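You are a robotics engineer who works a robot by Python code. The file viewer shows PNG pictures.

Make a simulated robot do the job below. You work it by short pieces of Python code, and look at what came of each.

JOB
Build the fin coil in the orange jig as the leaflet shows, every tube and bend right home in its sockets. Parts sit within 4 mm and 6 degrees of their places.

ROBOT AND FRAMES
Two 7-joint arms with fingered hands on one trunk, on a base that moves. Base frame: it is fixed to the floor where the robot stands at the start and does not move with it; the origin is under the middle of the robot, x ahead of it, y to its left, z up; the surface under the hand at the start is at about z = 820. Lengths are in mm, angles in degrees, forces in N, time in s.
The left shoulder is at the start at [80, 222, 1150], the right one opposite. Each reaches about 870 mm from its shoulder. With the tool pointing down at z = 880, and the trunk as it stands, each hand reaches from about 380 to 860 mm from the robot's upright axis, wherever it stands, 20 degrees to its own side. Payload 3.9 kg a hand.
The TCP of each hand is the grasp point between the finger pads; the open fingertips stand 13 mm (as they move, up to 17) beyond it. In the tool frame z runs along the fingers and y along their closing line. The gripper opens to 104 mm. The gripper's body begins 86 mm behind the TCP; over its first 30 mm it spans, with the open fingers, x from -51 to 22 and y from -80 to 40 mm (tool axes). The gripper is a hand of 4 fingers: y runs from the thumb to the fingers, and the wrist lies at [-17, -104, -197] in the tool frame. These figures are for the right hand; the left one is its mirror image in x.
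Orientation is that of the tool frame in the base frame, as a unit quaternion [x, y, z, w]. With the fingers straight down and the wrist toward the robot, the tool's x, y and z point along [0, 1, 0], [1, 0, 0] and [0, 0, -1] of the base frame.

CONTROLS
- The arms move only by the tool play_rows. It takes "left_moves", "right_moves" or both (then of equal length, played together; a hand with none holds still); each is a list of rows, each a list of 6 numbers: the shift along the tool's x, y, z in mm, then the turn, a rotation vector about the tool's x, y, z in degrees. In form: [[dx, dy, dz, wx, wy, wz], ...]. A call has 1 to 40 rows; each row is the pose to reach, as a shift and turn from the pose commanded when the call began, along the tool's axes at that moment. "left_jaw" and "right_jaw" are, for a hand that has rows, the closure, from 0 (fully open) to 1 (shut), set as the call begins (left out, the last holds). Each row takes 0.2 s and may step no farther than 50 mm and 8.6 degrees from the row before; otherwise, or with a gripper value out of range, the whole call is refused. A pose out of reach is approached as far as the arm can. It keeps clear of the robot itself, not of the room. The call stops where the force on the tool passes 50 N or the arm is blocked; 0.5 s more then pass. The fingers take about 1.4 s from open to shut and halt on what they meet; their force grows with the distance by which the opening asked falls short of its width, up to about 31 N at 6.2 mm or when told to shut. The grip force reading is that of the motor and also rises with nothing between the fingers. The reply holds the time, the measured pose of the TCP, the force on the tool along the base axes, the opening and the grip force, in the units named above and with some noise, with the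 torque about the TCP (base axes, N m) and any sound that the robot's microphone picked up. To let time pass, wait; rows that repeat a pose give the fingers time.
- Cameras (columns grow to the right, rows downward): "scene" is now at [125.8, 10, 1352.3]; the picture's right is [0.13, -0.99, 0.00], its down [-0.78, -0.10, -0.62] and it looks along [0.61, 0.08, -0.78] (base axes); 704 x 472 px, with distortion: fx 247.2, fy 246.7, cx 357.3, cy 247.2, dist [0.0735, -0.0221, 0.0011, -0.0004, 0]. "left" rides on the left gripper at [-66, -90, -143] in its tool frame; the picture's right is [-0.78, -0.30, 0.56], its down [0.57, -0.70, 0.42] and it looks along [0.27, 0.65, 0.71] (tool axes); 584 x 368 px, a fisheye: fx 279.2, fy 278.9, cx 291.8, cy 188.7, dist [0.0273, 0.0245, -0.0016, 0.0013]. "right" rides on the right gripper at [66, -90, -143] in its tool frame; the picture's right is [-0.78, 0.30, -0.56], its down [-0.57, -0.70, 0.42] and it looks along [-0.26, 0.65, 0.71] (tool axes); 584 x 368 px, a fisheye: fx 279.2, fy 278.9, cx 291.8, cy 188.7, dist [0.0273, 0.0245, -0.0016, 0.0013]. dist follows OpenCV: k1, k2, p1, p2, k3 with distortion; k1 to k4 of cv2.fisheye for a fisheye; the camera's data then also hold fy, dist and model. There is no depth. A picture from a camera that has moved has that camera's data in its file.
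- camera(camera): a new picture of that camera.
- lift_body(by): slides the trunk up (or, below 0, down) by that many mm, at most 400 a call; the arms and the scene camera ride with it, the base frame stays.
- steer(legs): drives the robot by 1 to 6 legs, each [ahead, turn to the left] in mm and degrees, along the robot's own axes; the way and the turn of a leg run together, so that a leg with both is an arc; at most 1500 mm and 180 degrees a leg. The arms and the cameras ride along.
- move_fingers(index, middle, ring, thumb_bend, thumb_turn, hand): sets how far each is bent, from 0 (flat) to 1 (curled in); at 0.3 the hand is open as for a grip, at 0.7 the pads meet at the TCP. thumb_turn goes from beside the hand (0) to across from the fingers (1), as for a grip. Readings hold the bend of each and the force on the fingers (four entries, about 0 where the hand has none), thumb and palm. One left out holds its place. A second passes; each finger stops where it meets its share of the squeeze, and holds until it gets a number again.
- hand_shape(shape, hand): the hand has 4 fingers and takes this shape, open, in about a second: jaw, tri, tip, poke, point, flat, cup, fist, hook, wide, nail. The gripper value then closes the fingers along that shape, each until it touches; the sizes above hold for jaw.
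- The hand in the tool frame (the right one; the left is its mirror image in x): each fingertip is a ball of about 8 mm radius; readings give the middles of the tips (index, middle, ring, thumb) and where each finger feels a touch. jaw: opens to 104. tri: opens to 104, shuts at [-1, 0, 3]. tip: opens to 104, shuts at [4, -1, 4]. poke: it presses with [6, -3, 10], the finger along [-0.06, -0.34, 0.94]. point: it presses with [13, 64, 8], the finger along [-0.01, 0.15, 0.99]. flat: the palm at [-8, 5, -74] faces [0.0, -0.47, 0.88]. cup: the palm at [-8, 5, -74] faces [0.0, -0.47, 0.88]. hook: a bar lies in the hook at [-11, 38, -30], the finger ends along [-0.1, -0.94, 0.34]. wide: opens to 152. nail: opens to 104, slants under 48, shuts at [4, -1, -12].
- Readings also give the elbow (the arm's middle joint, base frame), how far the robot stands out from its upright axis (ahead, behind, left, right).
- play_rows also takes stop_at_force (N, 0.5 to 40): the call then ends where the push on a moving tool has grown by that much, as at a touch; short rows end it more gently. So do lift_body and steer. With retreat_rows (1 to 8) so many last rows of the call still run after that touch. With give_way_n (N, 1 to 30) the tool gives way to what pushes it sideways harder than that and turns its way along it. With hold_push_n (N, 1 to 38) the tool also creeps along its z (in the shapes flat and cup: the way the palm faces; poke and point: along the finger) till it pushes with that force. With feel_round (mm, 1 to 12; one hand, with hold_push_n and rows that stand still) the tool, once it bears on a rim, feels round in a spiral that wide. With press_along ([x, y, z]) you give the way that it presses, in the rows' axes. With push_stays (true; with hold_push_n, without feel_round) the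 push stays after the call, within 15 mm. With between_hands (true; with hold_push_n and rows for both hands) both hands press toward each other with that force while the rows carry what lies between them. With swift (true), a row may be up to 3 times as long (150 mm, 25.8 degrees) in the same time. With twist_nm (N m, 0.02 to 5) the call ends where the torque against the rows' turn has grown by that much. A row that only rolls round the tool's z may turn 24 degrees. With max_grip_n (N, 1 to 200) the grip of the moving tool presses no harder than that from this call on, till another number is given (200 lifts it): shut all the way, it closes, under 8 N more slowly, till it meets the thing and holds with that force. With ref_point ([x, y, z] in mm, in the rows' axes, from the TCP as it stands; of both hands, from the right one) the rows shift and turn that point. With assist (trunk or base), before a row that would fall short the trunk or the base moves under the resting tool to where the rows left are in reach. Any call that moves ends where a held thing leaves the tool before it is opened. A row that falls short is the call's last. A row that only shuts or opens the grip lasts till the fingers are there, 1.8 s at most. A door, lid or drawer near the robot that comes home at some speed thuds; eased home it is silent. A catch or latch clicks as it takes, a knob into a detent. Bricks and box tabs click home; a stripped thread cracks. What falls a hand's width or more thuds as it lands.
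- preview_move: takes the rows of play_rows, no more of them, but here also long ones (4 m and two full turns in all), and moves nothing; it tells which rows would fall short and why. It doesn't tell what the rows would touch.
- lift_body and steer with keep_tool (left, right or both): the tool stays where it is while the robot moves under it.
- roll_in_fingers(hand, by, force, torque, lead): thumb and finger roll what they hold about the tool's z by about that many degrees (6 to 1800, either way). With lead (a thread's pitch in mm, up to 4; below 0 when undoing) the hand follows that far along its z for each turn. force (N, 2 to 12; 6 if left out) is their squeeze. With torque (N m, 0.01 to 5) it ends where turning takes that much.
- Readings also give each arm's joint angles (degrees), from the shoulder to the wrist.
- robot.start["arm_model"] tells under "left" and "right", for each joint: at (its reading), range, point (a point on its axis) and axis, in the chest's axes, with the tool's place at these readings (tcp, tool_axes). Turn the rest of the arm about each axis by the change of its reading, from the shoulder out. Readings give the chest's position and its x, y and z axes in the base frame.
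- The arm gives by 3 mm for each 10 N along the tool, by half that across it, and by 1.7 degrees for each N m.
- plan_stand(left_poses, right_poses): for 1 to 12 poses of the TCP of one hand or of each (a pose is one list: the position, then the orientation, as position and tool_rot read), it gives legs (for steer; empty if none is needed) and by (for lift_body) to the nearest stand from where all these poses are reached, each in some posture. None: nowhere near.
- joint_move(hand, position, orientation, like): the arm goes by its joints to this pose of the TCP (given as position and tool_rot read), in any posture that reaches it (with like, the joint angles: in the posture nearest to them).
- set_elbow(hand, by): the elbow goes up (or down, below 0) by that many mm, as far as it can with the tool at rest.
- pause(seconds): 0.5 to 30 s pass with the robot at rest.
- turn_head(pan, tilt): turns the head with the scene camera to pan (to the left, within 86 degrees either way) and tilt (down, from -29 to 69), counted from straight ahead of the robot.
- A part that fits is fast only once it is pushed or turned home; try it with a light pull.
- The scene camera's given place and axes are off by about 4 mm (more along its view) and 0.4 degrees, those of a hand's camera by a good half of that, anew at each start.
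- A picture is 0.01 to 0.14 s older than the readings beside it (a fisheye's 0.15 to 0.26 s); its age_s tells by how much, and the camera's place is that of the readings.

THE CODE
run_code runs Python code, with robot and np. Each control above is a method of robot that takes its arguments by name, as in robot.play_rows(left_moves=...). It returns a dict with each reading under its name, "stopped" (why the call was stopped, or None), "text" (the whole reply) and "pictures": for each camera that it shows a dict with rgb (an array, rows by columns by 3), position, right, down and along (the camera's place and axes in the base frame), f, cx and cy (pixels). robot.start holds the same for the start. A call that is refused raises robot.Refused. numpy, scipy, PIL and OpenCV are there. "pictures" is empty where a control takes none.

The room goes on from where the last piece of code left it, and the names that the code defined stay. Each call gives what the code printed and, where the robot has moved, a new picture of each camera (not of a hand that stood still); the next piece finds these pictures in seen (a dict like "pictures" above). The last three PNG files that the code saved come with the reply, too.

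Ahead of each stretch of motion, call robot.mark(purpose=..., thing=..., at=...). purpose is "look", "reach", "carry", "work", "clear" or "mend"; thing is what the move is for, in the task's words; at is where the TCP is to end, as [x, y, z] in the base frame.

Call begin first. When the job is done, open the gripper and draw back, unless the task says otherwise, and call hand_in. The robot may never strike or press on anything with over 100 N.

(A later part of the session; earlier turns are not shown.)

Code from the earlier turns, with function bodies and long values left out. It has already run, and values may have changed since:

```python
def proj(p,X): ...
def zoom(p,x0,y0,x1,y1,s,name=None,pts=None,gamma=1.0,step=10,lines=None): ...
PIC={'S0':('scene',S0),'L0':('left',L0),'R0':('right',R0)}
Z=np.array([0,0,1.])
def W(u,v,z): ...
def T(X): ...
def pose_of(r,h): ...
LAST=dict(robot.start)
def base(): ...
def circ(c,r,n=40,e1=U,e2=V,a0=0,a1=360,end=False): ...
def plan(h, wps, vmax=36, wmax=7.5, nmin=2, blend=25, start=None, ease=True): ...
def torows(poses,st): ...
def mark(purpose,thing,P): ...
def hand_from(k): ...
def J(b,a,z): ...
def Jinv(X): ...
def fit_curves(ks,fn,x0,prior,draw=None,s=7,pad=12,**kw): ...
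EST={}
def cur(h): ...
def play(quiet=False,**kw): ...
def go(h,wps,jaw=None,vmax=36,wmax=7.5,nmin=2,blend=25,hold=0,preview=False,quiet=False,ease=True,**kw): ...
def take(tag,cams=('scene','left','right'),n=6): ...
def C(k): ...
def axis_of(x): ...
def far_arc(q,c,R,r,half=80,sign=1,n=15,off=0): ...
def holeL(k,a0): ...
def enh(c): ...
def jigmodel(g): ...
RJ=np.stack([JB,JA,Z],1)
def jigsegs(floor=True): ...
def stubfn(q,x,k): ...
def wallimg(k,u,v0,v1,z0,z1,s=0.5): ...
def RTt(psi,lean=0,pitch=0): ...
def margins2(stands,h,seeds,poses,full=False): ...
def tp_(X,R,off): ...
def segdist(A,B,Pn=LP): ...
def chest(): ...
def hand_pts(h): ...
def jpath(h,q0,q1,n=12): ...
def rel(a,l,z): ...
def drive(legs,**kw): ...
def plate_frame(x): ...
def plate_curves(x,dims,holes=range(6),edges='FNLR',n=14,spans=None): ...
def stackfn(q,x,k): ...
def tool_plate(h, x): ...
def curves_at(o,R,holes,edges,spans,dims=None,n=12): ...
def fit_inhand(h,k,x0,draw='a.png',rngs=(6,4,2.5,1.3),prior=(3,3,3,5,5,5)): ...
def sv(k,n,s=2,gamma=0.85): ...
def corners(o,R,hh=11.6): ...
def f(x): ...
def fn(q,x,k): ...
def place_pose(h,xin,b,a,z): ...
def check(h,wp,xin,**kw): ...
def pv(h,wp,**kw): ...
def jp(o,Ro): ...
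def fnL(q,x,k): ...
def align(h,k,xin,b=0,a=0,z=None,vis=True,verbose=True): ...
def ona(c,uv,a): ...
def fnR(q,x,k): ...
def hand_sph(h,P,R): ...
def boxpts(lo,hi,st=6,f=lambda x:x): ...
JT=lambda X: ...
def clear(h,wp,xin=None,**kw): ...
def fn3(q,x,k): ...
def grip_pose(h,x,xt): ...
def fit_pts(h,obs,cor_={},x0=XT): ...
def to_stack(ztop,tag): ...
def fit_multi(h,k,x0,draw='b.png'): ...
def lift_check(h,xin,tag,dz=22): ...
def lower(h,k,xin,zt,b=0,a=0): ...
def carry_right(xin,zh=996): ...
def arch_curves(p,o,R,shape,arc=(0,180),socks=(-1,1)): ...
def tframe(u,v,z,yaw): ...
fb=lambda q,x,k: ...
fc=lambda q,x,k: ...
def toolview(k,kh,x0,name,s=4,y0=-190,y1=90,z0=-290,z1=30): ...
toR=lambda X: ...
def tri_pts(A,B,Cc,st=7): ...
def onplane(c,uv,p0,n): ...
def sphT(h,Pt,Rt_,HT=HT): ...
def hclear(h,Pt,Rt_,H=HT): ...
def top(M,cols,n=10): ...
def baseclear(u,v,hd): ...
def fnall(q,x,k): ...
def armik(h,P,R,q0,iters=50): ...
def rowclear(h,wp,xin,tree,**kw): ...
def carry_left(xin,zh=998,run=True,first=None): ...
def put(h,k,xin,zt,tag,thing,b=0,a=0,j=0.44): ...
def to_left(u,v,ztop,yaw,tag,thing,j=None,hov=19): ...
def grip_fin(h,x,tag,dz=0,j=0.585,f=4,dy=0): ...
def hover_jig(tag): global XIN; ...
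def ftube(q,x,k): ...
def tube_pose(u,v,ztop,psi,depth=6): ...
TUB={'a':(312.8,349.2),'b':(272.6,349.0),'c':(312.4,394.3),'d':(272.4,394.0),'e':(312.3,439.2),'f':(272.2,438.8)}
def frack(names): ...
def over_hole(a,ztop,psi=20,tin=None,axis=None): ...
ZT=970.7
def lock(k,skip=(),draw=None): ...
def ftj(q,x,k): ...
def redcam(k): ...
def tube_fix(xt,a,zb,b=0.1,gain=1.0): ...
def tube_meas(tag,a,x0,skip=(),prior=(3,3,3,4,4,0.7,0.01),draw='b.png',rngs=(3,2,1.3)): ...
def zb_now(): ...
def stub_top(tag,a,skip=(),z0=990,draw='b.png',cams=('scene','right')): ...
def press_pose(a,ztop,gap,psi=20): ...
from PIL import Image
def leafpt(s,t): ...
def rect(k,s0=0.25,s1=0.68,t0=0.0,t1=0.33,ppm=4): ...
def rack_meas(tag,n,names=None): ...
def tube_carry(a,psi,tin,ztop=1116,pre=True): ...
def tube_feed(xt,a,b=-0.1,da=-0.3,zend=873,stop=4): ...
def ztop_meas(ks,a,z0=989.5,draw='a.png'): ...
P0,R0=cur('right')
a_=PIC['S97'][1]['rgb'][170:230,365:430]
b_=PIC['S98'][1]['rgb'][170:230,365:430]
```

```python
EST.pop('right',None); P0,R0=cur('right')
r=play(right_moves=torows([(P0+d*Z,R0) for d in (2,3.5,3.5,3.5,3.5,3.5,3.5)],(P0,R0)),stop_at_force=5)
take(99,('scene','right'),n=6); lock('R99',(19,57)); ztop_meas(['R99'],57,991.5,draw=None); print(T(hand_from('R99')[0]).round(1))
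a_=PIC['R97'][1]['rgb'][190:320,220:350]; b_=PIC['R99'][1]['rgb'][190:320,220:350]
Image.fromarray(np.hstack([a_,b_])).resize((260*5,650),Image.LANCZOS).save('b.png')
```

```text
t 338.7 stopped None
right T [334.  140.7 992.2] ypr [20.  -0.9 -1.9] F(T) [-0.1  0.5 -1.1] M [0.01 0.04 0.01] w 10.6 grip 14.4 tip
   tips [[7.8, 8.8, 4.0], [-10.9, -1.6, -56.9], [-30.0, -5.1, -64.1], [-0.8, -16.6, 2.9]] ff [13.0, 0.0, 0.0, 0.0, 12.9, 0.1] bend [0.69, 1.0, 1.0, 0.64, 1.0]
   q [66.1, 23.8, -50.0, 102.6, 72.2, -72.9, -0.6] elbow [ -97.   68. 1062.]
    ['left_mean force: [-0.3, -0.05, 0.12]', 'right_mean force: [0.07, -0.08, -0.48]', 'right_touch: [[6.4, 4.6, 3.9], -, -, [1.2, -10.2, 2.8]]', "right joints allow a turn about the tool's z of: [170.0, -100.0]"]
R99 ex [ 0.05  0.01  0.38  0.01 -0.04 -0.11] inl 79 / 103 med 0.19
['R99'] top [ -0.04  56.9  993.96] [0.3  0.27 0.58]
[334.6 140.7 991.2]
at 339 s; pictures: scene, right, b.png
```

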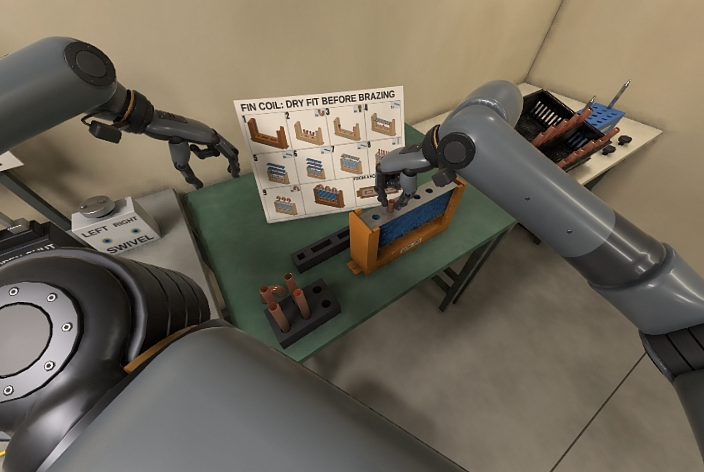

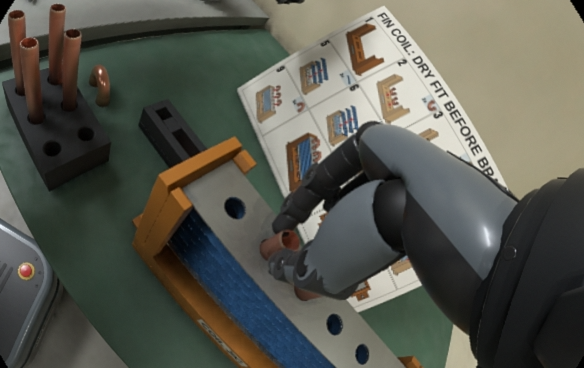

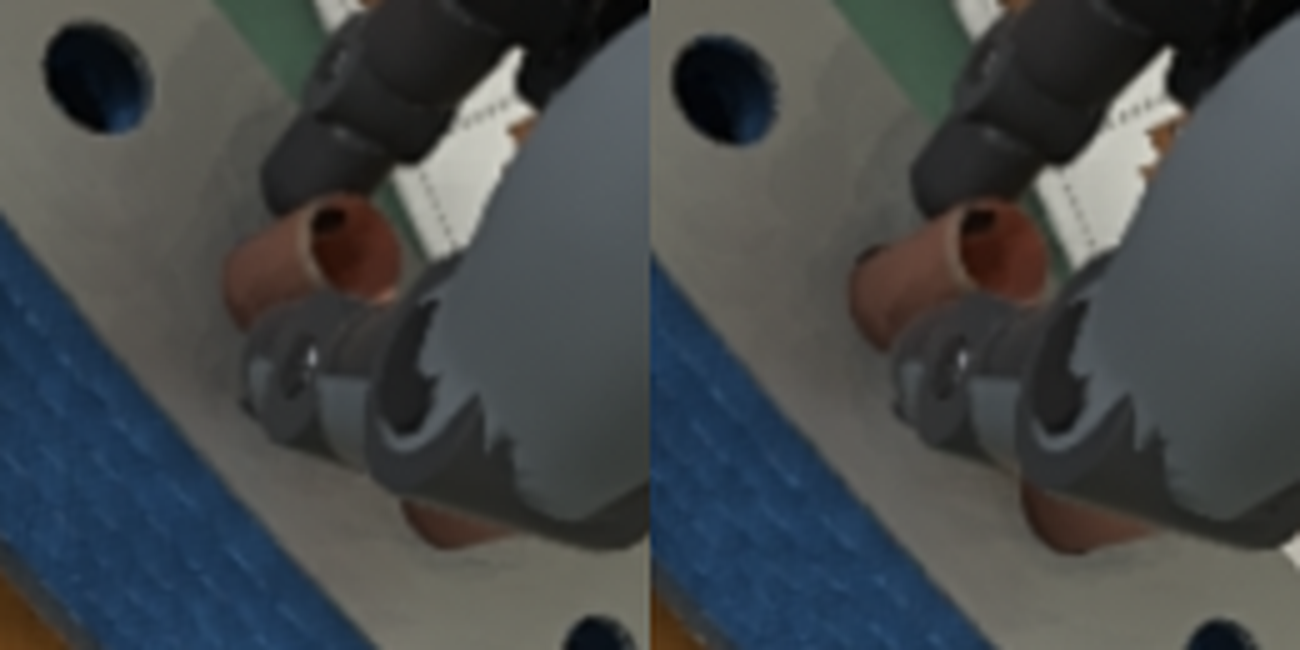

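```python
P0,R0=cur('right'); mark('work','second tube',P0-4.5*Z)
r=play(right_moves=torows([(P0-d*Z,R0) for d in (3,5,7,9,10.5)],(P0,R0)),stop_at_force=7)
def to_rack(n,psi,a_from,off=(-1.5,-1.5),jaw=0.70,run=False):
    EST.pop('right',None); P0,R0=cur('right')
    P,R=tube_pose(TUB[n][0]+off[0],TUB[n][1]+off[1],955.5,psi); 
    d=(P-P0)*[1,1,0]; L=np.linalg.norm(d); d/=L
    Pa=P0.copy(); Pa[2]=1016; Pb=P-55*d; Pb[2]=1014
    wp=[(Pa,R0),(Pb,R),(P+36*Z,R),(P+20*Z,R)]
    return wp,P
wp,P=to_rack('c',55,57); clear('right',wp,blend=14)
```

```text
t 340.3 stopped stopped in row 5 (right hand): the force on the tool changed by as much as was asked; the commanded pose now lies on the row's line, as far along as the tool got
right T [334.5 140.1 986.4] ypr [20.  -0.9 -1.9] F(T) [0.6 0.7 0.2] M [ 0.01  0.01 -0.01] w 10.6 grip 14.0 tip
   tips [[7.8, 8.8, 4.0], [-10.9, -1.6, -56.9], [-30.0, -5.1, -64.1], [-0.8, -16.6, 2.9]] ff [13.5, 0.0, 0.1, 0.0, 13.3, 0.0] bend [0.69, 1.0, 1.0, 0.64, 1.0]
   q [65.7, 23.8, -50.2, 102.7, 71.8, -72.6, -0.7] elbow [ -97.   67. 1062.]
    ['right_touch: [[6.2, 5.1, 4.1], -, -, [1.3, -10.4, 3.2]]', "right joints allow a turn about the tool's z of: [170.0, -100.0]", "stopped in row 5 (right hand): the force on the tool changed by as much as was asked; the commanded pose now lies on the row's line, as far along as the tool got"]
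10 every row is in reach {'leaf': (196, 'row', 0, 'part', 1), 'post': (25, 'row', 3, 'part', 10), 'tubes': (8, 'row', 9, 'part', 10), 'box': (357, 'row', 9, 'part', 5)}
at 340 s; pictures: scene, right
```

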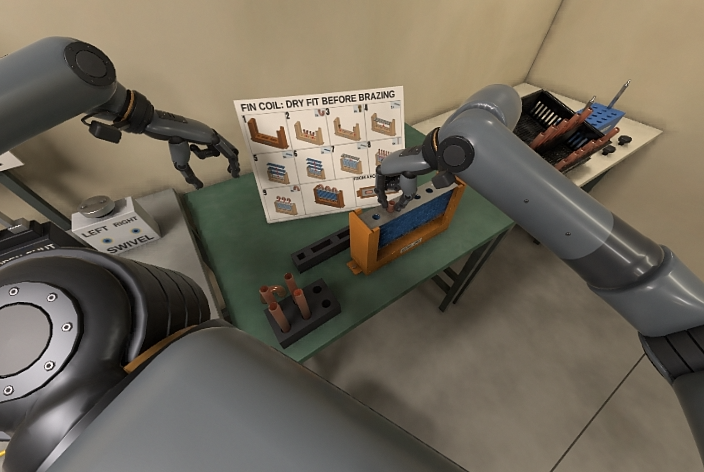

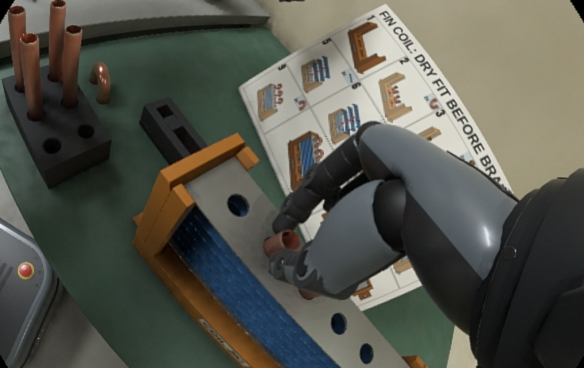

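```python
def let_go(thing,jaw=0.70,dz=27,h='right',dxy=np.zeros(3)):
    EST.pop(h,None); P0,R0=cur(h); mark('clear',thing,P0+dz*Z+dxy)
    rows=torows([(P0,R0),(P0+0.5*Z,R0),(P0+0.4*dz*Z,R0),(P0+dz*Z+dxy,R0)],(P0,R0))
    return play(True,**{h+'_moves':rows,h+'_jaw':jaw})
def to_rack(n,psi,off=(-1.5,-1.5)):
    P0,R0=cur('right')
    P,R=tube_pose(TUB[n][0]+off[0],TUB[n][1]+off[1],955.5,psi); 
    d=(P-P0)*[1,1,0]; L=np.linalg.norm(d); d/=L
    Pb=P-55*d; Pb[2]=1014
    return [(Pb,R),(P+36*Z,R),(P+20*Z,R)],P
r=let_go('second tube'); print(r['stopped'],T(pose_of(r,'right')[0]),r['right_width'])
wp,P=to_rack('c',55)
if r['stopped'] is None and r['right_width']>24 and clear('right',wp,blend=14):
    mark('reach','third tube',P); r=go('right',wp,blend=14,hold=1); xr=rack_meas(100,'c')
    Pk,Rk=PIC['R100'][1]['tcp']; tt=(W(*xr[:3])-Pk)@Rk; print(tt.round(1))
```

```text
None [ 335.69  141.59 1014.6 ] 30.7
9 every row is in reach {'leaf': (208, 'row', 0, 'part', 1), 'post': (24, 'row', 2, 'part', 10), 'tubes': (8, 'row', 8, 'part', 10), 'box': (357, 'row', 8, 'part', 5)}
t 344.7 stopped None
right T [314.5 390.6 971.6] ypr [54.8  0.1 -2. ] F(T) [-0.4  0.1 -0.3] M [ 0.03 -0.   -0.02] w 30.7 grip 0.2 tip
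   tips [[9.3, 22.3, 4.0], [-11.5, -4.2, -45.4], [-29.8, -7.3, -54.6], [-0.2, -24.0, 3.3]] ff [0.1, 0.1, 0.0, 0.0, 0.0, 0.0] bend [0.58, 0.93, 0.95, 0.58, 1.0]
   q [75.4, 10.4, -63.8, 111.6, 82.5, -66.3, -6.0] elbow [ -21.   97. 1089.]
    ["right joints allow a turn about the tool's z of: [70.0, -70.0]"]
tube [309.15 395.28 955.42   7.92] [0.52 0.29 0.4  0.01] top in tool [ 6.8  0.3 17. ]
[ 7.1  0.3 16.2]
at 345 s; pictures: scene, right, a.png
```

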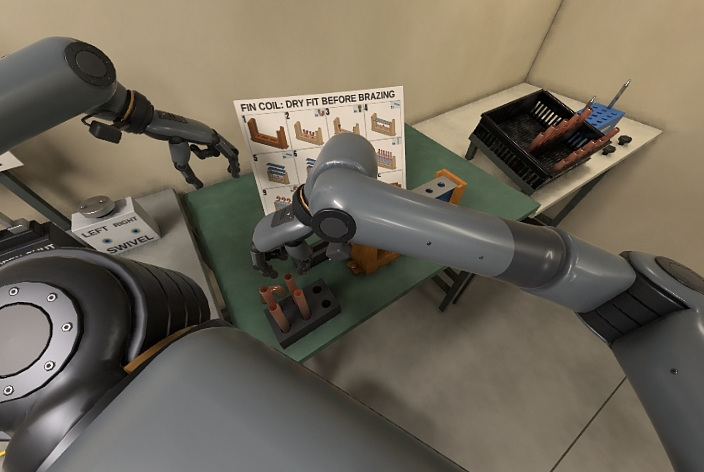

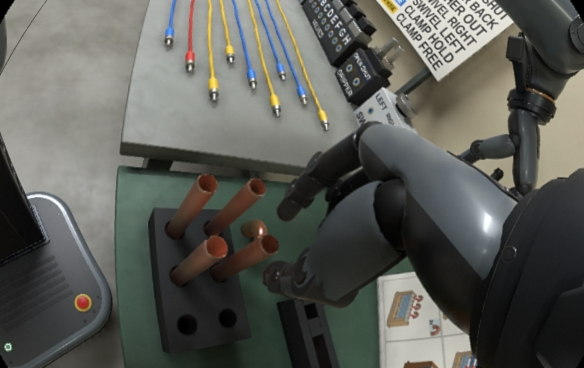

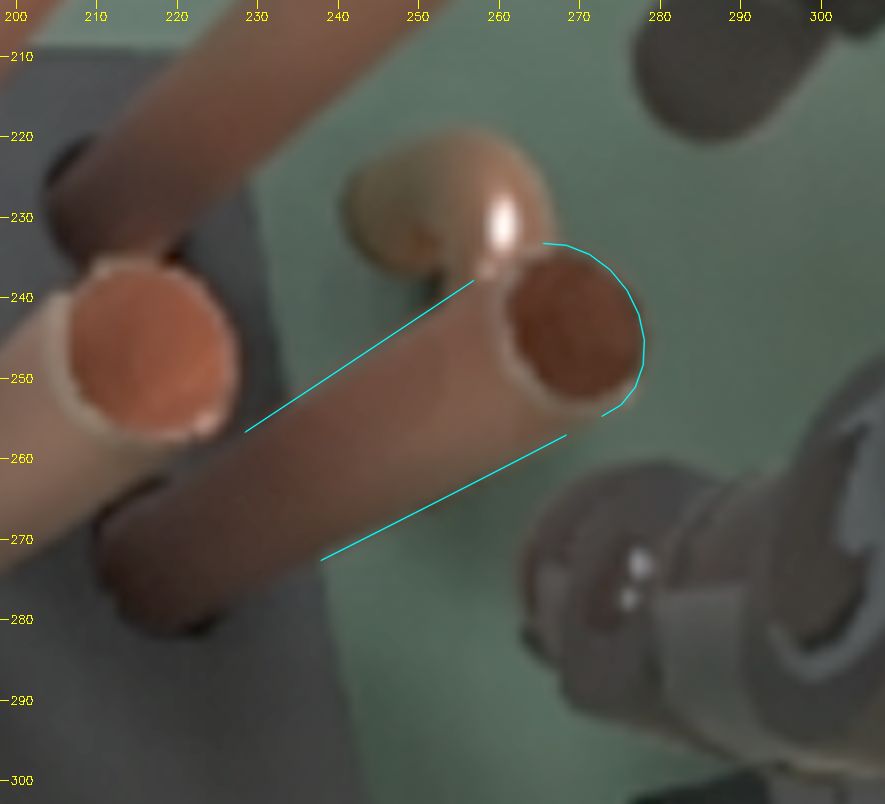

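```python
def rack_grip(tt,thing,tgt=(5.6,2.3,-2.8)):
    P0,R0=cur('right'); d=tt-np.array(tgt); Pg=P0+R0@d; print(d.round(1),T(Pg).round(1))
    mark('reach',thing,Pg)
    r=go('right',[(Pg+9*Z,R0),(Pg,R0)],vmax=12,blend=4,quiet=True)
    if r['stopped']: print(r['stopped']); return r
    return play(right_moves=[[0.]*6]*3,right_jaw=1.0,max_grip_n=14)
r=rack_grip(tt,'third tube')
wp,ok=tube_carry(95,10,[3.0,0.5,-1.8],ztop=1113)
poses,st=plan('right',wp,vmax=32,blend=20)
print([tuple(int(x) for x in Jinv(p+R@np.array([3,-4,125.5]))) for p,R in poses])
```

```text
[ 1.5 -2.  19. ] [312.2 390.5 953.3]
t 347.3 stopped None
right T [312.3 391.8 953.6] ypr [54.8  0.1 -2. ] F(T) [0.5 0.7 0.4] M [ 0.04 -0.01  0.  ] w 11.4 grip 13.7 tip
   tips [[8.2, 9.6, 4.4], [-11.0, -3.5, -52.1], [-29.9, -7.2, -60.7], [-1.5, -15.2, 2.2]] ff [12.4, 0.0, 0.1, 0.0, 12.4, 0.1] bend [0.68, 0.97, 0.99, 0.64, 1.0]
   q [73.7, 10.8, -65.9, 112.1, 80.7, -64.8, -6.4] elbow [ -24.  100. 1075.]
    ['left_mean force: [0.09, -0.17, -0.11]', 'right_mean force: [0.05, -0.02, 0.09]', 'right_touch: [[6.0, 6.2, 3.7], -, -, [-0.3, -9.2, 2.5]]', "right joints allow a turn about the tool's z of: [70.0, -70.0]"]
14 every row is in reach {'leaf': (258, 'row', 13, 'part', 1), 'post': (119, 'row', 0, 'part', 11), 'tubes': (4, 'row', 0, 'part', 10), 'box': (358, 'row', 0, 'part', 5)}
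[(-25, 307, 843), (-25, 307, 873), (-25, 305, 904), (-24, 299, 933), (-23, 291, 963), (-22, 281, 989), (-20, 259, 997), (-16, 231, 998), (-13, 203, 998), (-9, 175, 998), (-6, 147, 999), (-2, 119, 998), (0, 99, 993), (0, 95, 985)]
at 347 s; pictures: scene, right
```

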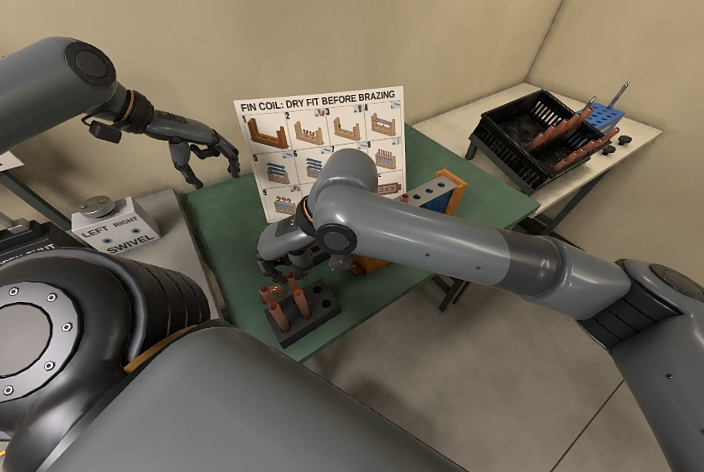

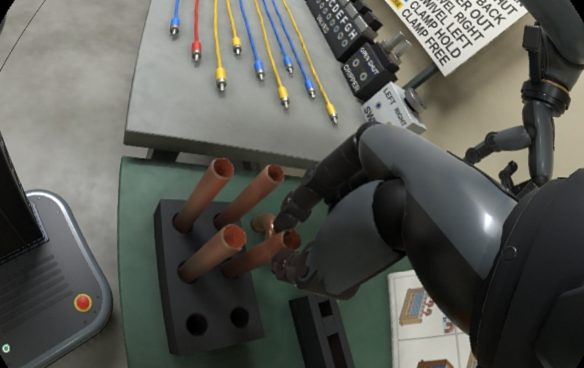

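```python
mark('carry','third tube',over_hole(95,990,10)[0])
r=go('right',wp,vmax=32,blend=20,hold=2)
xt=tube_meas(101,95,[0,95,1113,0,95,127,7.92],skip=(19,57))
```

```text
t 350.8 stopped None
right T [ 333.8  177.1 1111.6] ypr [10.1  0.1 -2.1] F(T) [-0.3  0.7 -0.5] M [ 0.02 -0.03 -0.02] w 10.1 grip 13.9 tip
   tips [[8.2, 9.6, 4.4], [-11.0, -2.0, -56.8], [-29.8, -3.7, -63.6], [-1.1, -14.8, 2.8]] ff [13.1, 0.0, 0.0, 0.1, 13.2, 0.1] bend [0.68, 1.0, 1.0, 0.65, 1.0]
   q [84.1, 28.8, -50.3, 106.2, 80.2, -74.8, 21.0] elbow [ -87.   54. 1163.]
    ['left_mean force: [-0.16, -0.15, -0.29]', 'right_mean force: [-0.16, 0.26, -0.5]', 'right_touch: [[6.0, 5.7, 4.2], -, -, [1.2, -9.7, 3.1]]', "right joints allow a turn about the tool's z of: [130.0, -100.0]"]
R101 ex [-0.48  0.18  0.29  0.06 -0.05 -0.09] inl 69 / 80 med 0.24
S101 ex [-0.14  0.72 -0.35 -0.04  0.01 -0.03] inl 72 / 85 med 0.17
tube [  -0.63   93.42 1113.42    3.28   96.42  127.17    7.92] [0.62 0.34 0.63 0.47 0.3  0.63 0.01]
 top in tool [ 1.9  0.3 -2.9] bottom [  3.9   0.1 124.3] Pv-cur [-0.3 -0.1 -0.9]
at 351 s; pictures: scene, right, b.png
```

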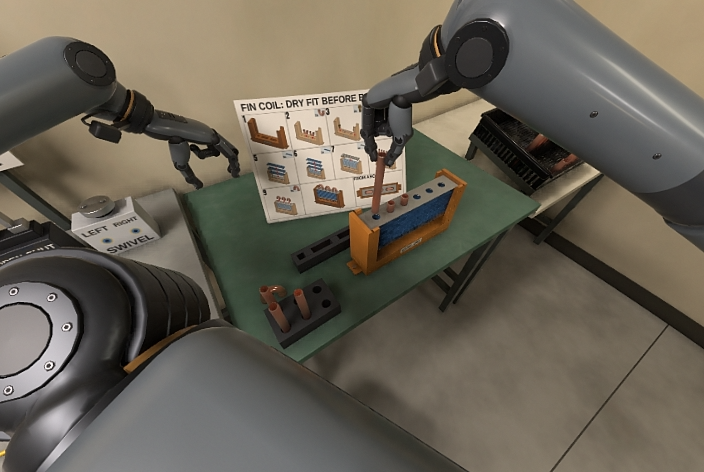

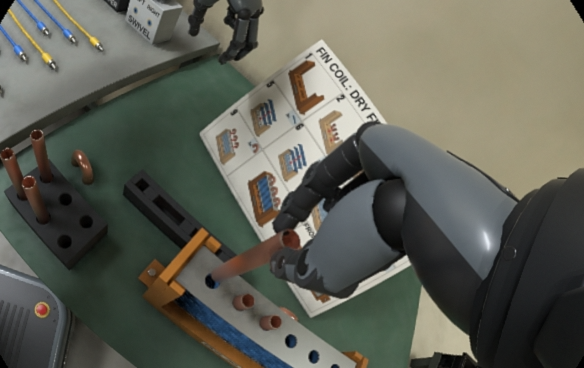

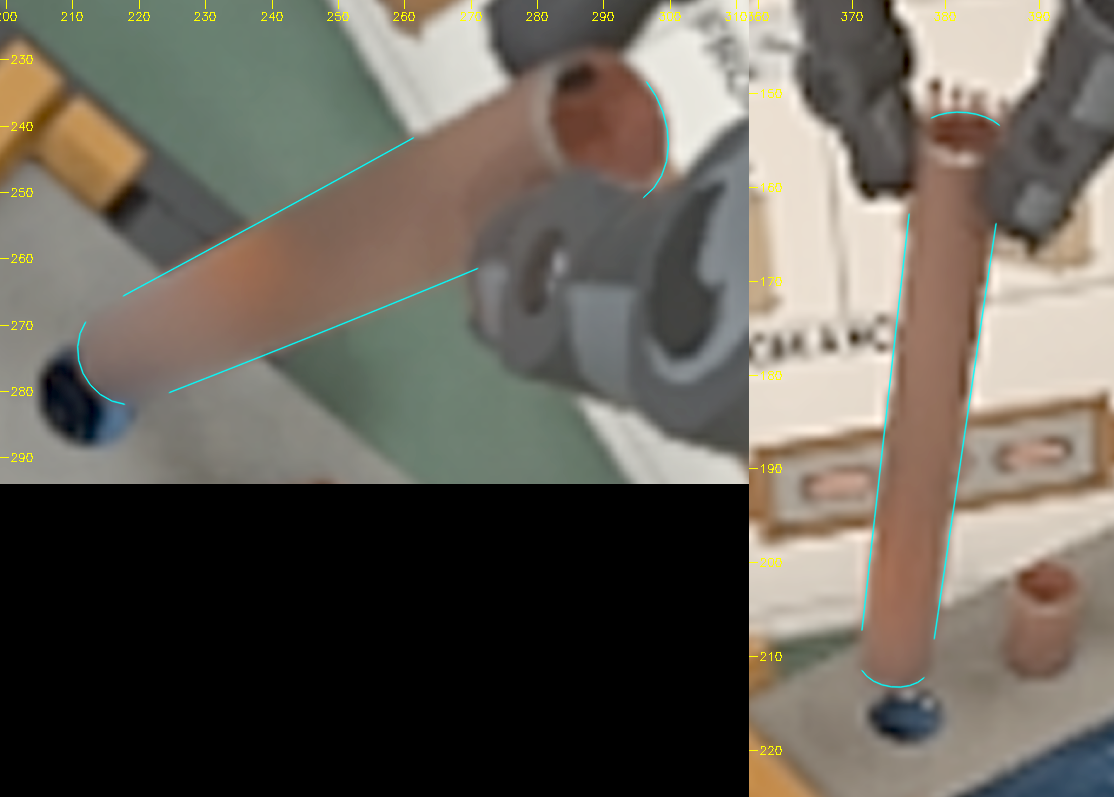

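```python
def tube_feed(xt,a,b=-0.1,da=-0.3,stop=6):
    Pf,Rf=tube_fix(xt,a+da,974,b); zb0=xt[2]-xt[5]
    zs=[974+max(3,(zb0-974)*0.45),974,972,969]+list(np.linspace(969,874,20)[1:])+[871,868,865,862.5,860.5,859,857.5,856.5]
    poses=[(Pf+(z-974)*Z,Rf) for z in zs]
    r=play(right_moves=torows(poses,cur('right')),stop_at_force=stop)
    print('bottom z est',974+(pose_of(r,'right')[0]-Pf)[2],'off',(Jinv(pose_of(r,'right')[0])-Jinv(Pf))[:2].round(1)); return Pf,Rf,r
Pf,Rf,r=tube_feed(xt,95)
take(102,('scene','right'),n=6); lock('R102',(19,57,95)); ztop_meas(['R102'],95); print(T(hand_from('R102')[0]).round(1))
```

```text
t 357.6 stopped stopped in row 31 (right hand): the force on the tool changed by as much as was asked; the commanded pose now lies on the row's line, as far along as the tool got
right T [337.  178.7 988. ] ypr [10.1 -0.9 -0.4] F(T) [-0.5 -0.5  1.8] M [ 0.02 -0.    0.02] w 11.1 grip 13.5 tip
   tips [[8.0, 10.8, 4.2], [-11.0, -2.0, -56.8], [-29.8, -3.7, -63.6], [0.2, -15.6, 1.8]] ff [13.8, 0.1, 0.1, 0.0, 13.9, 0.0] bend [0.68, 1.0, 1.0, 0.64, 1.0]
   q [73.8, 28.2, -61.8, 109.7, 67.1, -66.3, 21.8] elbow [-101.   54. 1107.]
    ['right_touch: [[6.1, 6.3, 3.8], -, -, [1.8, -8.6, 1.4]]', "right joints allow a turn about the tool's z of: [150.0, -120.0]", "stopped in row 31 (right hand): the force on the tool changed by as much as was asked; the commanded pose now lies on the row's line, as far along as the tool got"]
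bottom z est 862.7944516351072 off [ 2.2 -0.2]
R102 ex [-1.04  0.98 -0.09  0.05 -0.04 -0.05] inl 66 / 96 med 0.27
['R102'] top [  0.04  95.   990.31] [0.24 0.25 0.8 ]
[335.5 178.7 986.6]
at 358 s; pictures: scene, right, a.png
```

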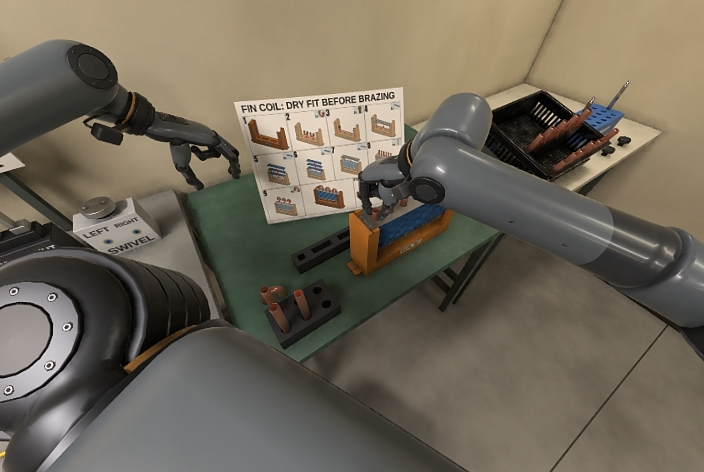

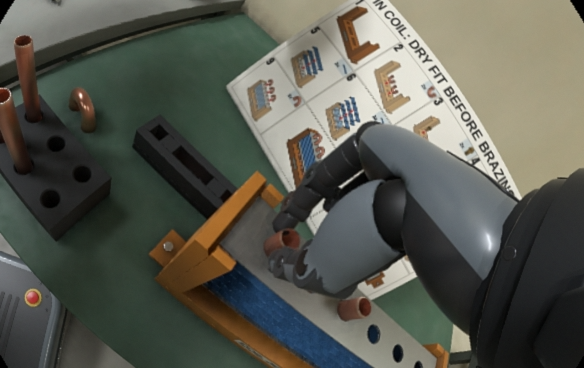

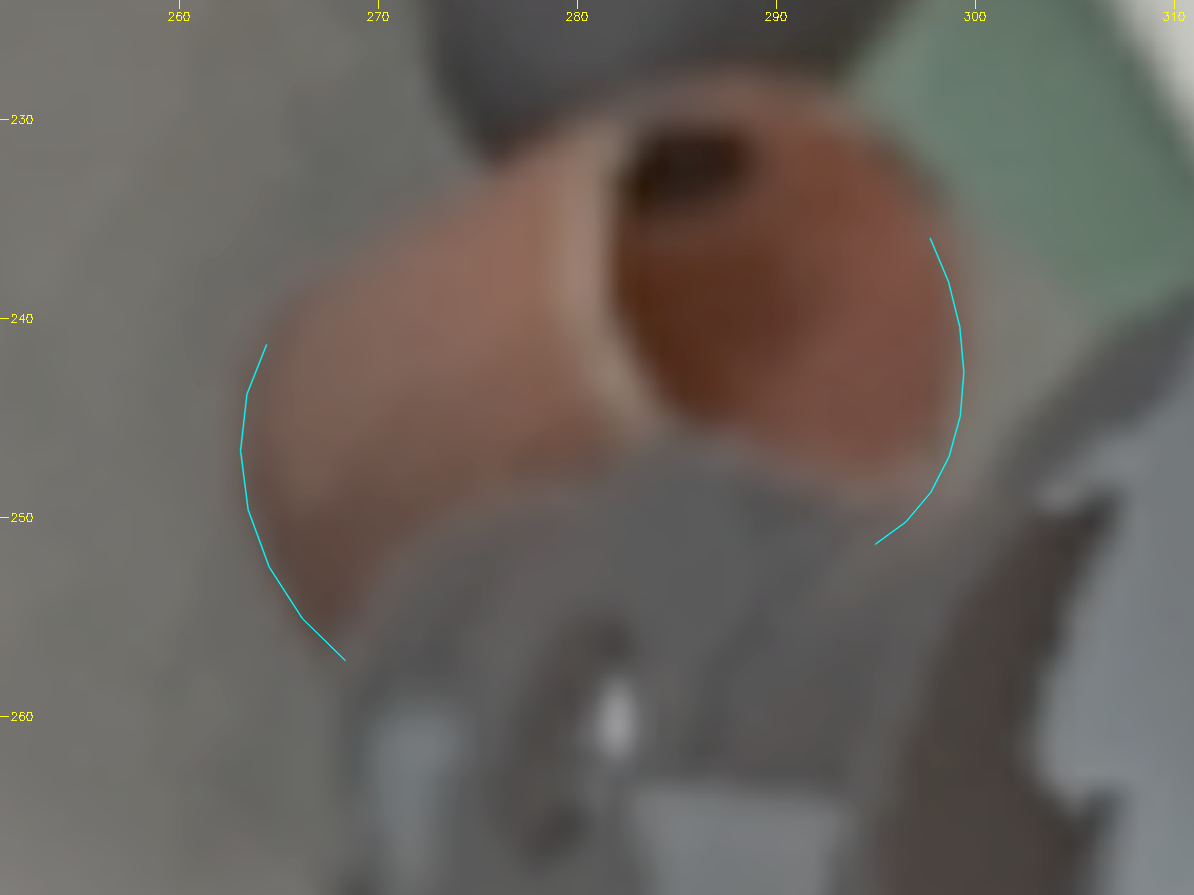

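```python
r=let_go('third tube',jaw=0.72); print(r['stopped'],T(pose_of(r,'right')[0]),r['right_width'])
take(103,('scene','right'),n=6)
wp,P=to_rack('d',55,off=(-2.5,-0.5))
if r['stopped'] is None and r['right_width']>22 and clear('right',wp,blend=14):
    mark('reach','fourth tube',P); r=go('right',wp,blend=14,hold=1,jaw=0.69); xr=rack_meas(104,'d')
    Pk,Rk=PIC['R104'][1]['tcp']; tt=(W(*xr[:3])-Pk)@Rk; print(tt.round(1))
for k in ('R103','S103'): lock(k,(19,57,95))
zoom(PIC['S103'][1],355,175,425,230,16,'b.png',lines=[proj(C('S103'),circ(J(0.1,a-0.3,989.5),7.92,30)) for a in (19,57,95)])
```

```text
None [ 334.36  177.97 1014.5 ] 29.8
10 every row is in reach {'leaf': (217, 'row', 0, 'part', 1), 'post': (26, 'row', 0, 'part', 0), 'tubes': (9, 'row', 9, 'part', 0), 'box': (393, 'row', 9, 'part', 5)}
t 362.2 stopped None
right T [270.6 392.1 972. ] ypr [54.8  0.2 -1.7] F(T) [ 1.  -0.2  0.3] M [-0.02  0.02  0.02] w 32.7 grip 0.0 tip
   tips [[9.9, 22.7, 3.8], [-11.3, -4.3, -46.4], [-30.1, -7.8, -53.9], [-0.1, -25.0, 1.1]] ff [0.1, 0.1, 0.0, 0.0, 0.0, 0.1] bend [0.58, 0.93, 0.95, 0.57, 1.0]
   q [73.6, 16.7, -65.3, 121.7, 81.2, -65.4, -1.7] elbow [ -47.   79. 1088.]
    ["right joints allow a turn about the tool's z of: [50.0, -100.0]"]
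tube [272.52 395.45 955.56   7.92] [0.42 0.25 0.39 0.01] top in tool [ 1.9  2.7 17.1]
[ 1.1  3.  16.9]
R103 ex [-1.35  2.04  2.28  0.05 -0.09  0.02] inl 65 / 99 med 0.27
S103 ex [-0.11  0.74 -0.55 -0.05  0.04  0.02] inl 63 / 82 med 0.23
at 362 s; pictures: scene, right, a.png, b.png
```

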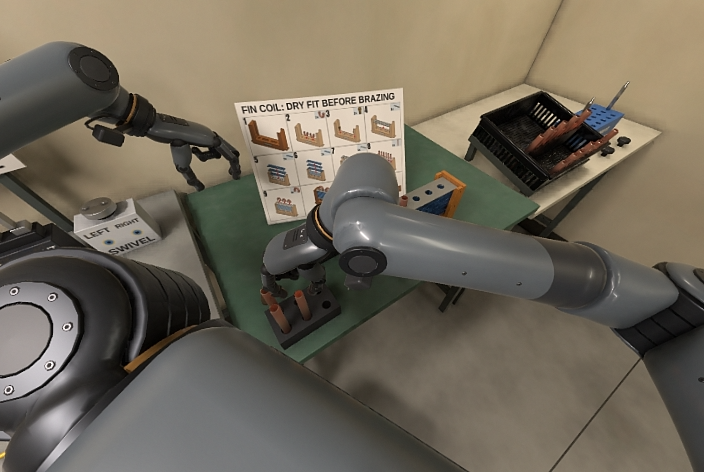

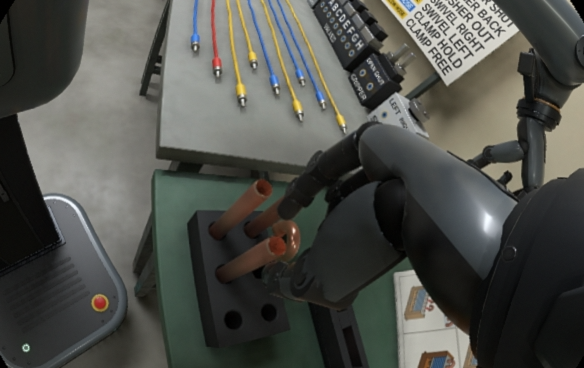

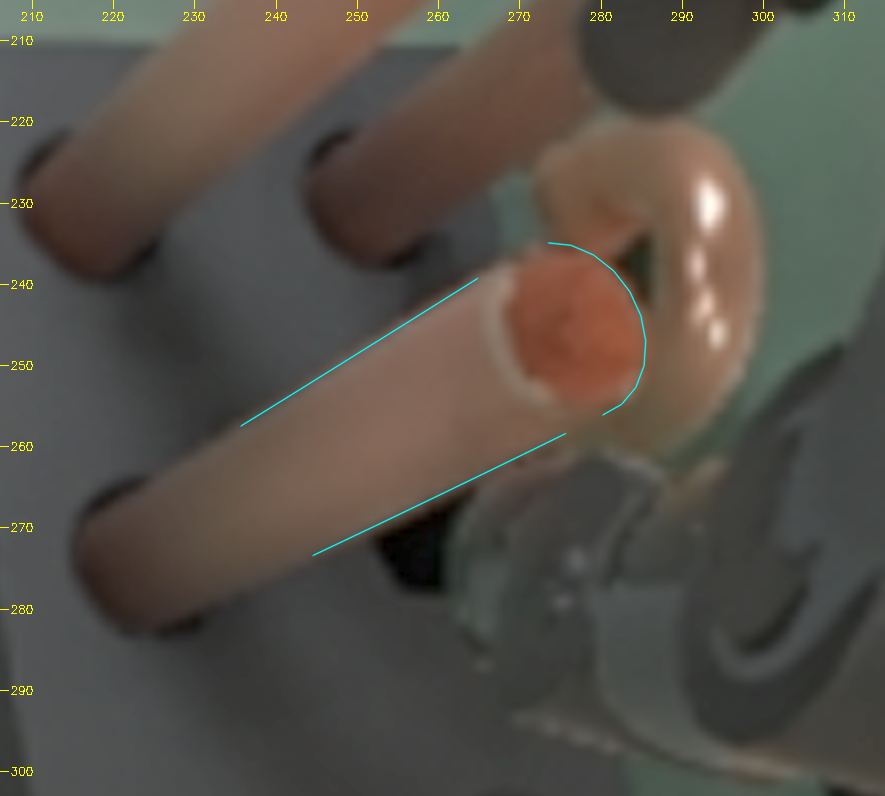

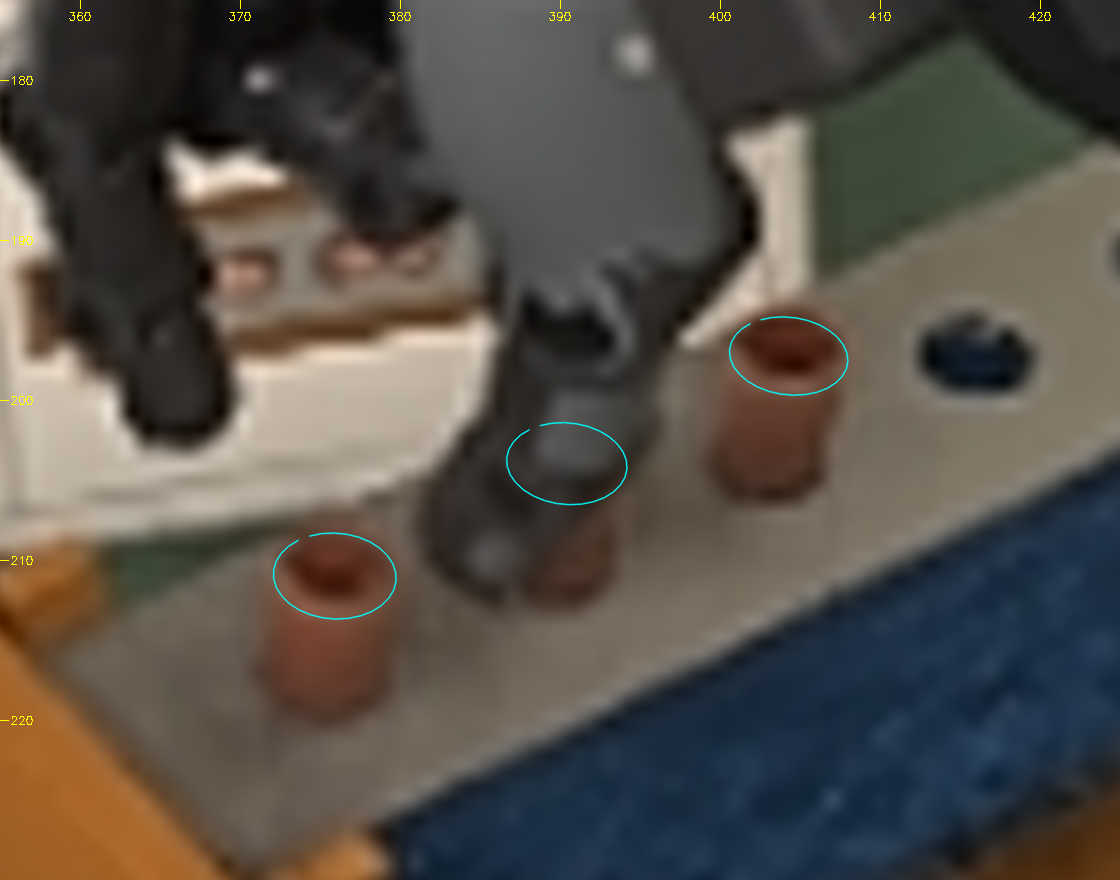

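```python
r=rack_grip(tt,'fourth tube',tgt=(5.6,2.3,-2.5))
def tube_carry(a,psi,tin,ztop=1113,pre=True):
    P0,R0=cur('right'); Ph,Rh=over_hole(a,ztop,psi,tin=np.array(tin))
    Pm=P0+75*Z; Pt=P0.copy(); Pt[2]=Ph[2]+22
    d=(Ph-P0)*[1,1,0]; d/=np.linalg.norm(d)
    wp=[(Pm,R0),(Pt+30*d,R0),(Ph+23*Z-10*d,Rh),(Ph+7*Z,Rh),(Ph,Rh)]
    ok=clear('right',wp,vmax=34,blend=18) if pre else True
    poses,st=plan('right',wp,vmax=34,blend=18)
    print([tuple(int(x) for x in Jinv(p+R@np.array([3,-3,125.5]))) for p,R in poses])
    return wp,ok
wp,ok=tube_carry(-19,15,[2.5,0.5,-2.0])
```

```text
[-4.5  0.7 19.4] [276.6 390.2 953.2]
t 365.4 stopped None
right T [277.4 389.8 952.4] ypr [54.7  0.3 -1.6] F(T) [ 0.1  0.2 -1.1] M [-0.03 -0.01 -0.02] w 5.3 grip 6.5 tip
   tips [[8.3, 9.2, 4.2], [-11.3, -4.3, -46.4], [-30.1, -7.8, -53.9], [-0.2, -10.5, 3.5]] ff [1.1, 0.0, 0.0, 0.0, 1.0, 0.0] bend [0.69, 0.93, 0.95, 0.68, 1.0]
   q [72.3, 16.3, -67.7, 120.2, 79.5, -63.8, -3.2] elbow [ -53.   87. 1081.]
    ['left_mean force: [-0.03, -0.15, 0.01]', 'right_mean force: [0.69, -0.21, -0.04]', 'right_touch: [[11.3, 4.2, 3.1], -, -, [6.1, -5.6, 2.4]]', "right joints allow a turn about the tool's z of: [60.0, -100.0]"]
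16 every row is in reach {'leaf': (224, 'row', 15, 'part', 1), 'post': (126, 'row', 0, 'part', 11), 'tubes': (6, 'row', 0, 'part', 10), 'box': (389, 'row', 0, 'part', 5)}
[(-60, 306, 844), (-60, 306, 878), (-60, 303, 912), (-58, 294, 945), (-56, 284, 978), (-54, 270, 1004), (-48, 239, 1007), (-41, 205, 1007), (-35, 171, 1007), (-28, 138, 1007), (-22, 104, 1008), (-15, 70, 1008), (-9, 37, 1008), (-3, 3, 1007), (0, -14, 996), (1, -18, 985)]
at 365 s; pictures: scene, right
```

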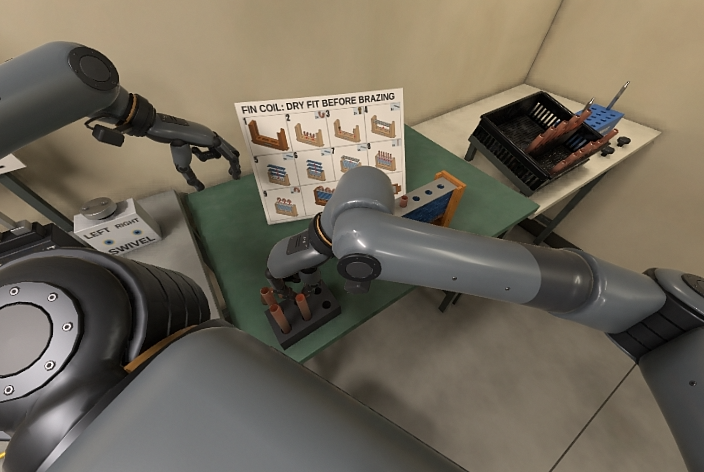

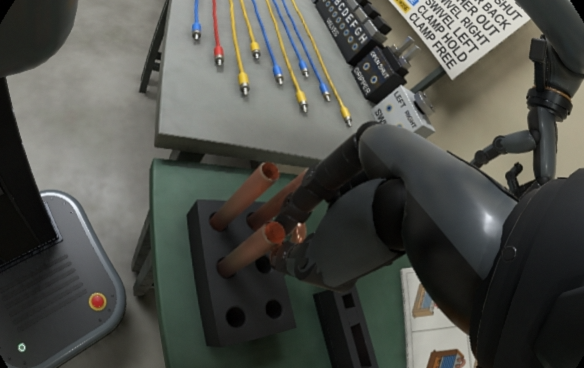

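```python
P0,R0=cur('right'); Pg=P0+R0@np.array([6.0,-1.0,0]); mark('mend','fourth tube',Pg)
r=play(right_moves=torows([(P0,R0),((P0+Pg)/2,R0),(Pg,R0),(Pg,R0),(Pg,R0)],(P0,R0)),right_jaw=0.76)
xr=rack_meas(105,'d'); Pk,Rk=PIC['R105'][1]['tcp']; tt=(W(*xr[:3])-Pk)@Rk; print(tt.round(1))
ims=[PIC[k][1]['rgb'][190:310,230:340] for k in ('R105','R101','R102')]
Image.fromarray(np.hstack(ims)).resize((330*4,480),Image.LANCZOS).save('b.png')
```

```text
t 367.4 stopped None
right T [270.8 391.8 950.8] ypr [54.7  0.3 -1.6] F(T) [ 0.6 -0.8  0.3] M [-0.02  0.01  0.03] w 25.9 grip 0.0 tip
   tips [[8.1, 18.7, 4.4], [-11.3, -4.3, -46.4], [-30.1, -7.8, -53.9], [0.1, -21.2, 2.6]] ff [0.1, 0.0, 0.0, 0.0, 0.1, 0.0] bend [0.61, 0.93, 0.95, 0.6, 1.0]
   q [72.0, 16.7, -67.9, 121.4, 79.0, -63.8, -2.4] elbow [ -53.   82. 1079.]
    ['left_mean force: [0.14, -0.23, -0.18]', 'right_mean force: [0.11, -0.47, -0.21]', "right joints allow a turn about the tool's z of: [60.0, -100.0]"]
tube [272.56 394.51 955.54   7.92] [0.44 0.23 0.39 0.01] top in tool [ 0.3  2.6 -3.4]
[ 0.6  3.  -3.7]
at 367 s; pictures: scene, right, a.png, b.png
```

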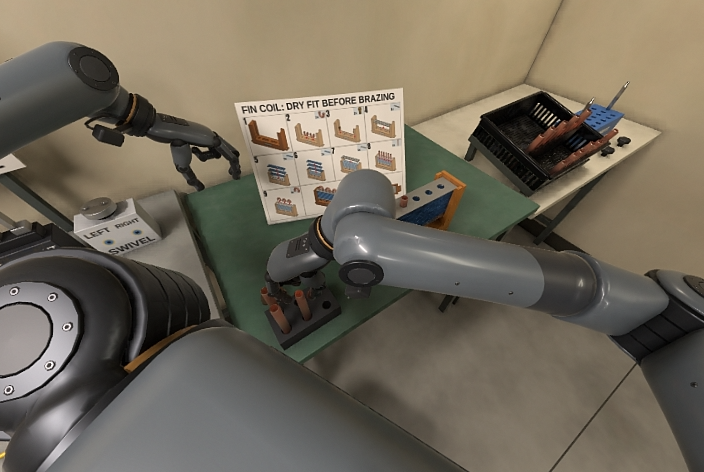

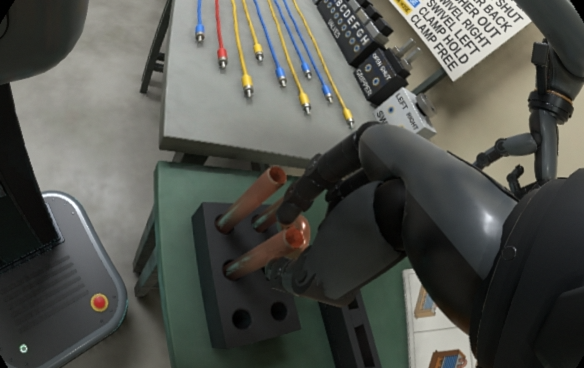

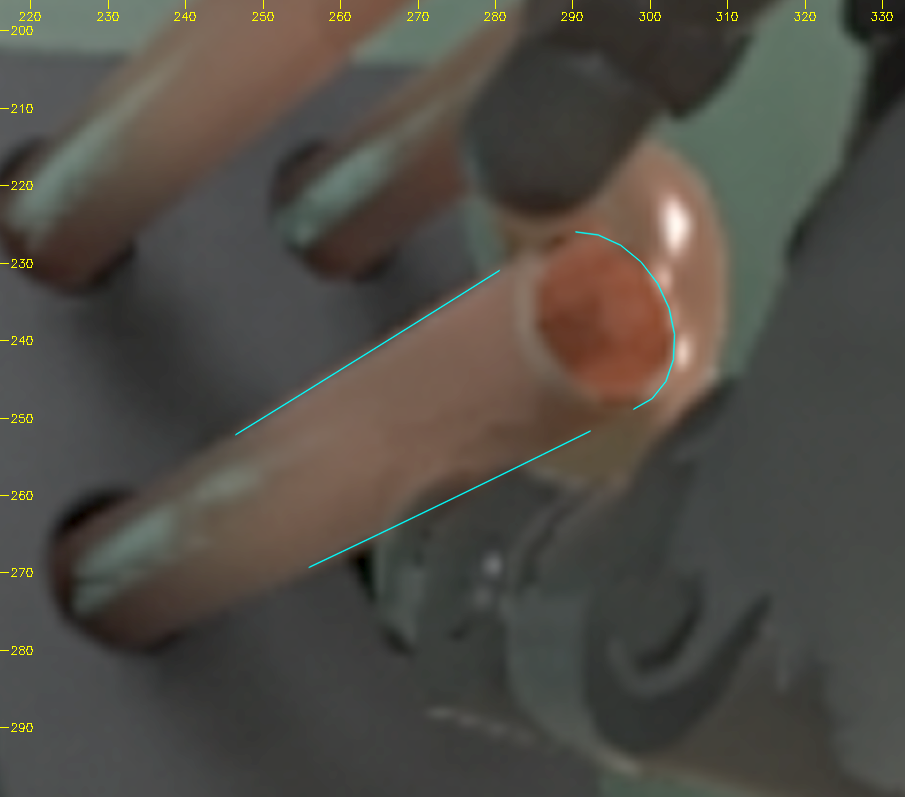

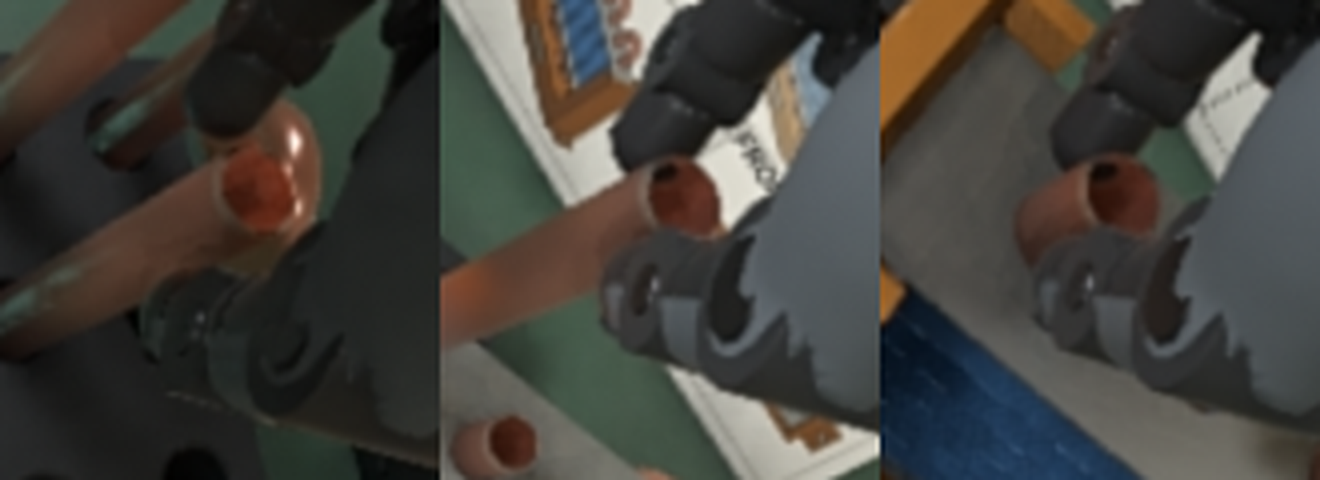

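```python
P0,R0=cur('right'); Pg=P0+R0@np.array([-1.5,1.5,-0.8]); mark('reach','fourth tube',Pg)
r=play(right_moves=torows([(Pg,R0)]*4,(P0,R0)),right_jaw=1.0,max_grip_n=14)
wp,ok=tube_carry(-19,15,[2.5,0.5,-2.5])
```

```text
t 368.7 stopped None
right T [274.1 393.6 952.6] ypr [54.7  0.3 -1.6] F(T) [ 0.5 -0.4  0.3] M [ 0.03 -0.01  0.  ] w 14.2 grip 13.5 tip
   tips [[7.1, 11.2, 2.6], [-11.4, -4.3, -47.8], [-30.5, -6.6, -56.8], [-1.9, -14.3, 2.9]] ff [11.4, 0.1, 0.0, 0.0, 11.3, 0.0] bend [0.68, 0.95, 0.97, 0.64, 1.0]
   q [72.2, 16.3, -67.9, 121.0, 79.0, -63.8, -2.4] elbow [ -52.   85. 1084.]
    ['left_mean force: [0.09, -0.18, -0.19]', 'right_mean force: [-0.01, 0.09, 0.23]', 'right_touch: [[5.9, 7.4, 2.7], -, -, [0.1, -8.0, 1.8]]', "right joints allow a turn about the tool's z of: [60.0, -100.0]"]
17 every row is in reach {'leaf': (224, 'row', 16, 'part', 1), 'post': (130, 'row', 0, 'part', 11), 'tubes': (5, 'row', 0, 'part', 0), 'box': (391, 'row', 0, 'part', 5)}
[(-64, 309, 843), (-64, 309, 875), (-63, 307, 907), (-62, 298, 938), (-60, 290, 969), (-58, 279, 998), (-53, 254, 1007), (-47, 222, 1007), (-40, 191, 1007), (-34, 159, 1007), (-28, 127, 1007), (-21, 96, 1007), (-15, 64, 1007), (-9, 32, 1007), (-2, 1, 1006), (0, -15, 995), (1, -18, 984)]
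at 369 s; pictures: scene, right
```

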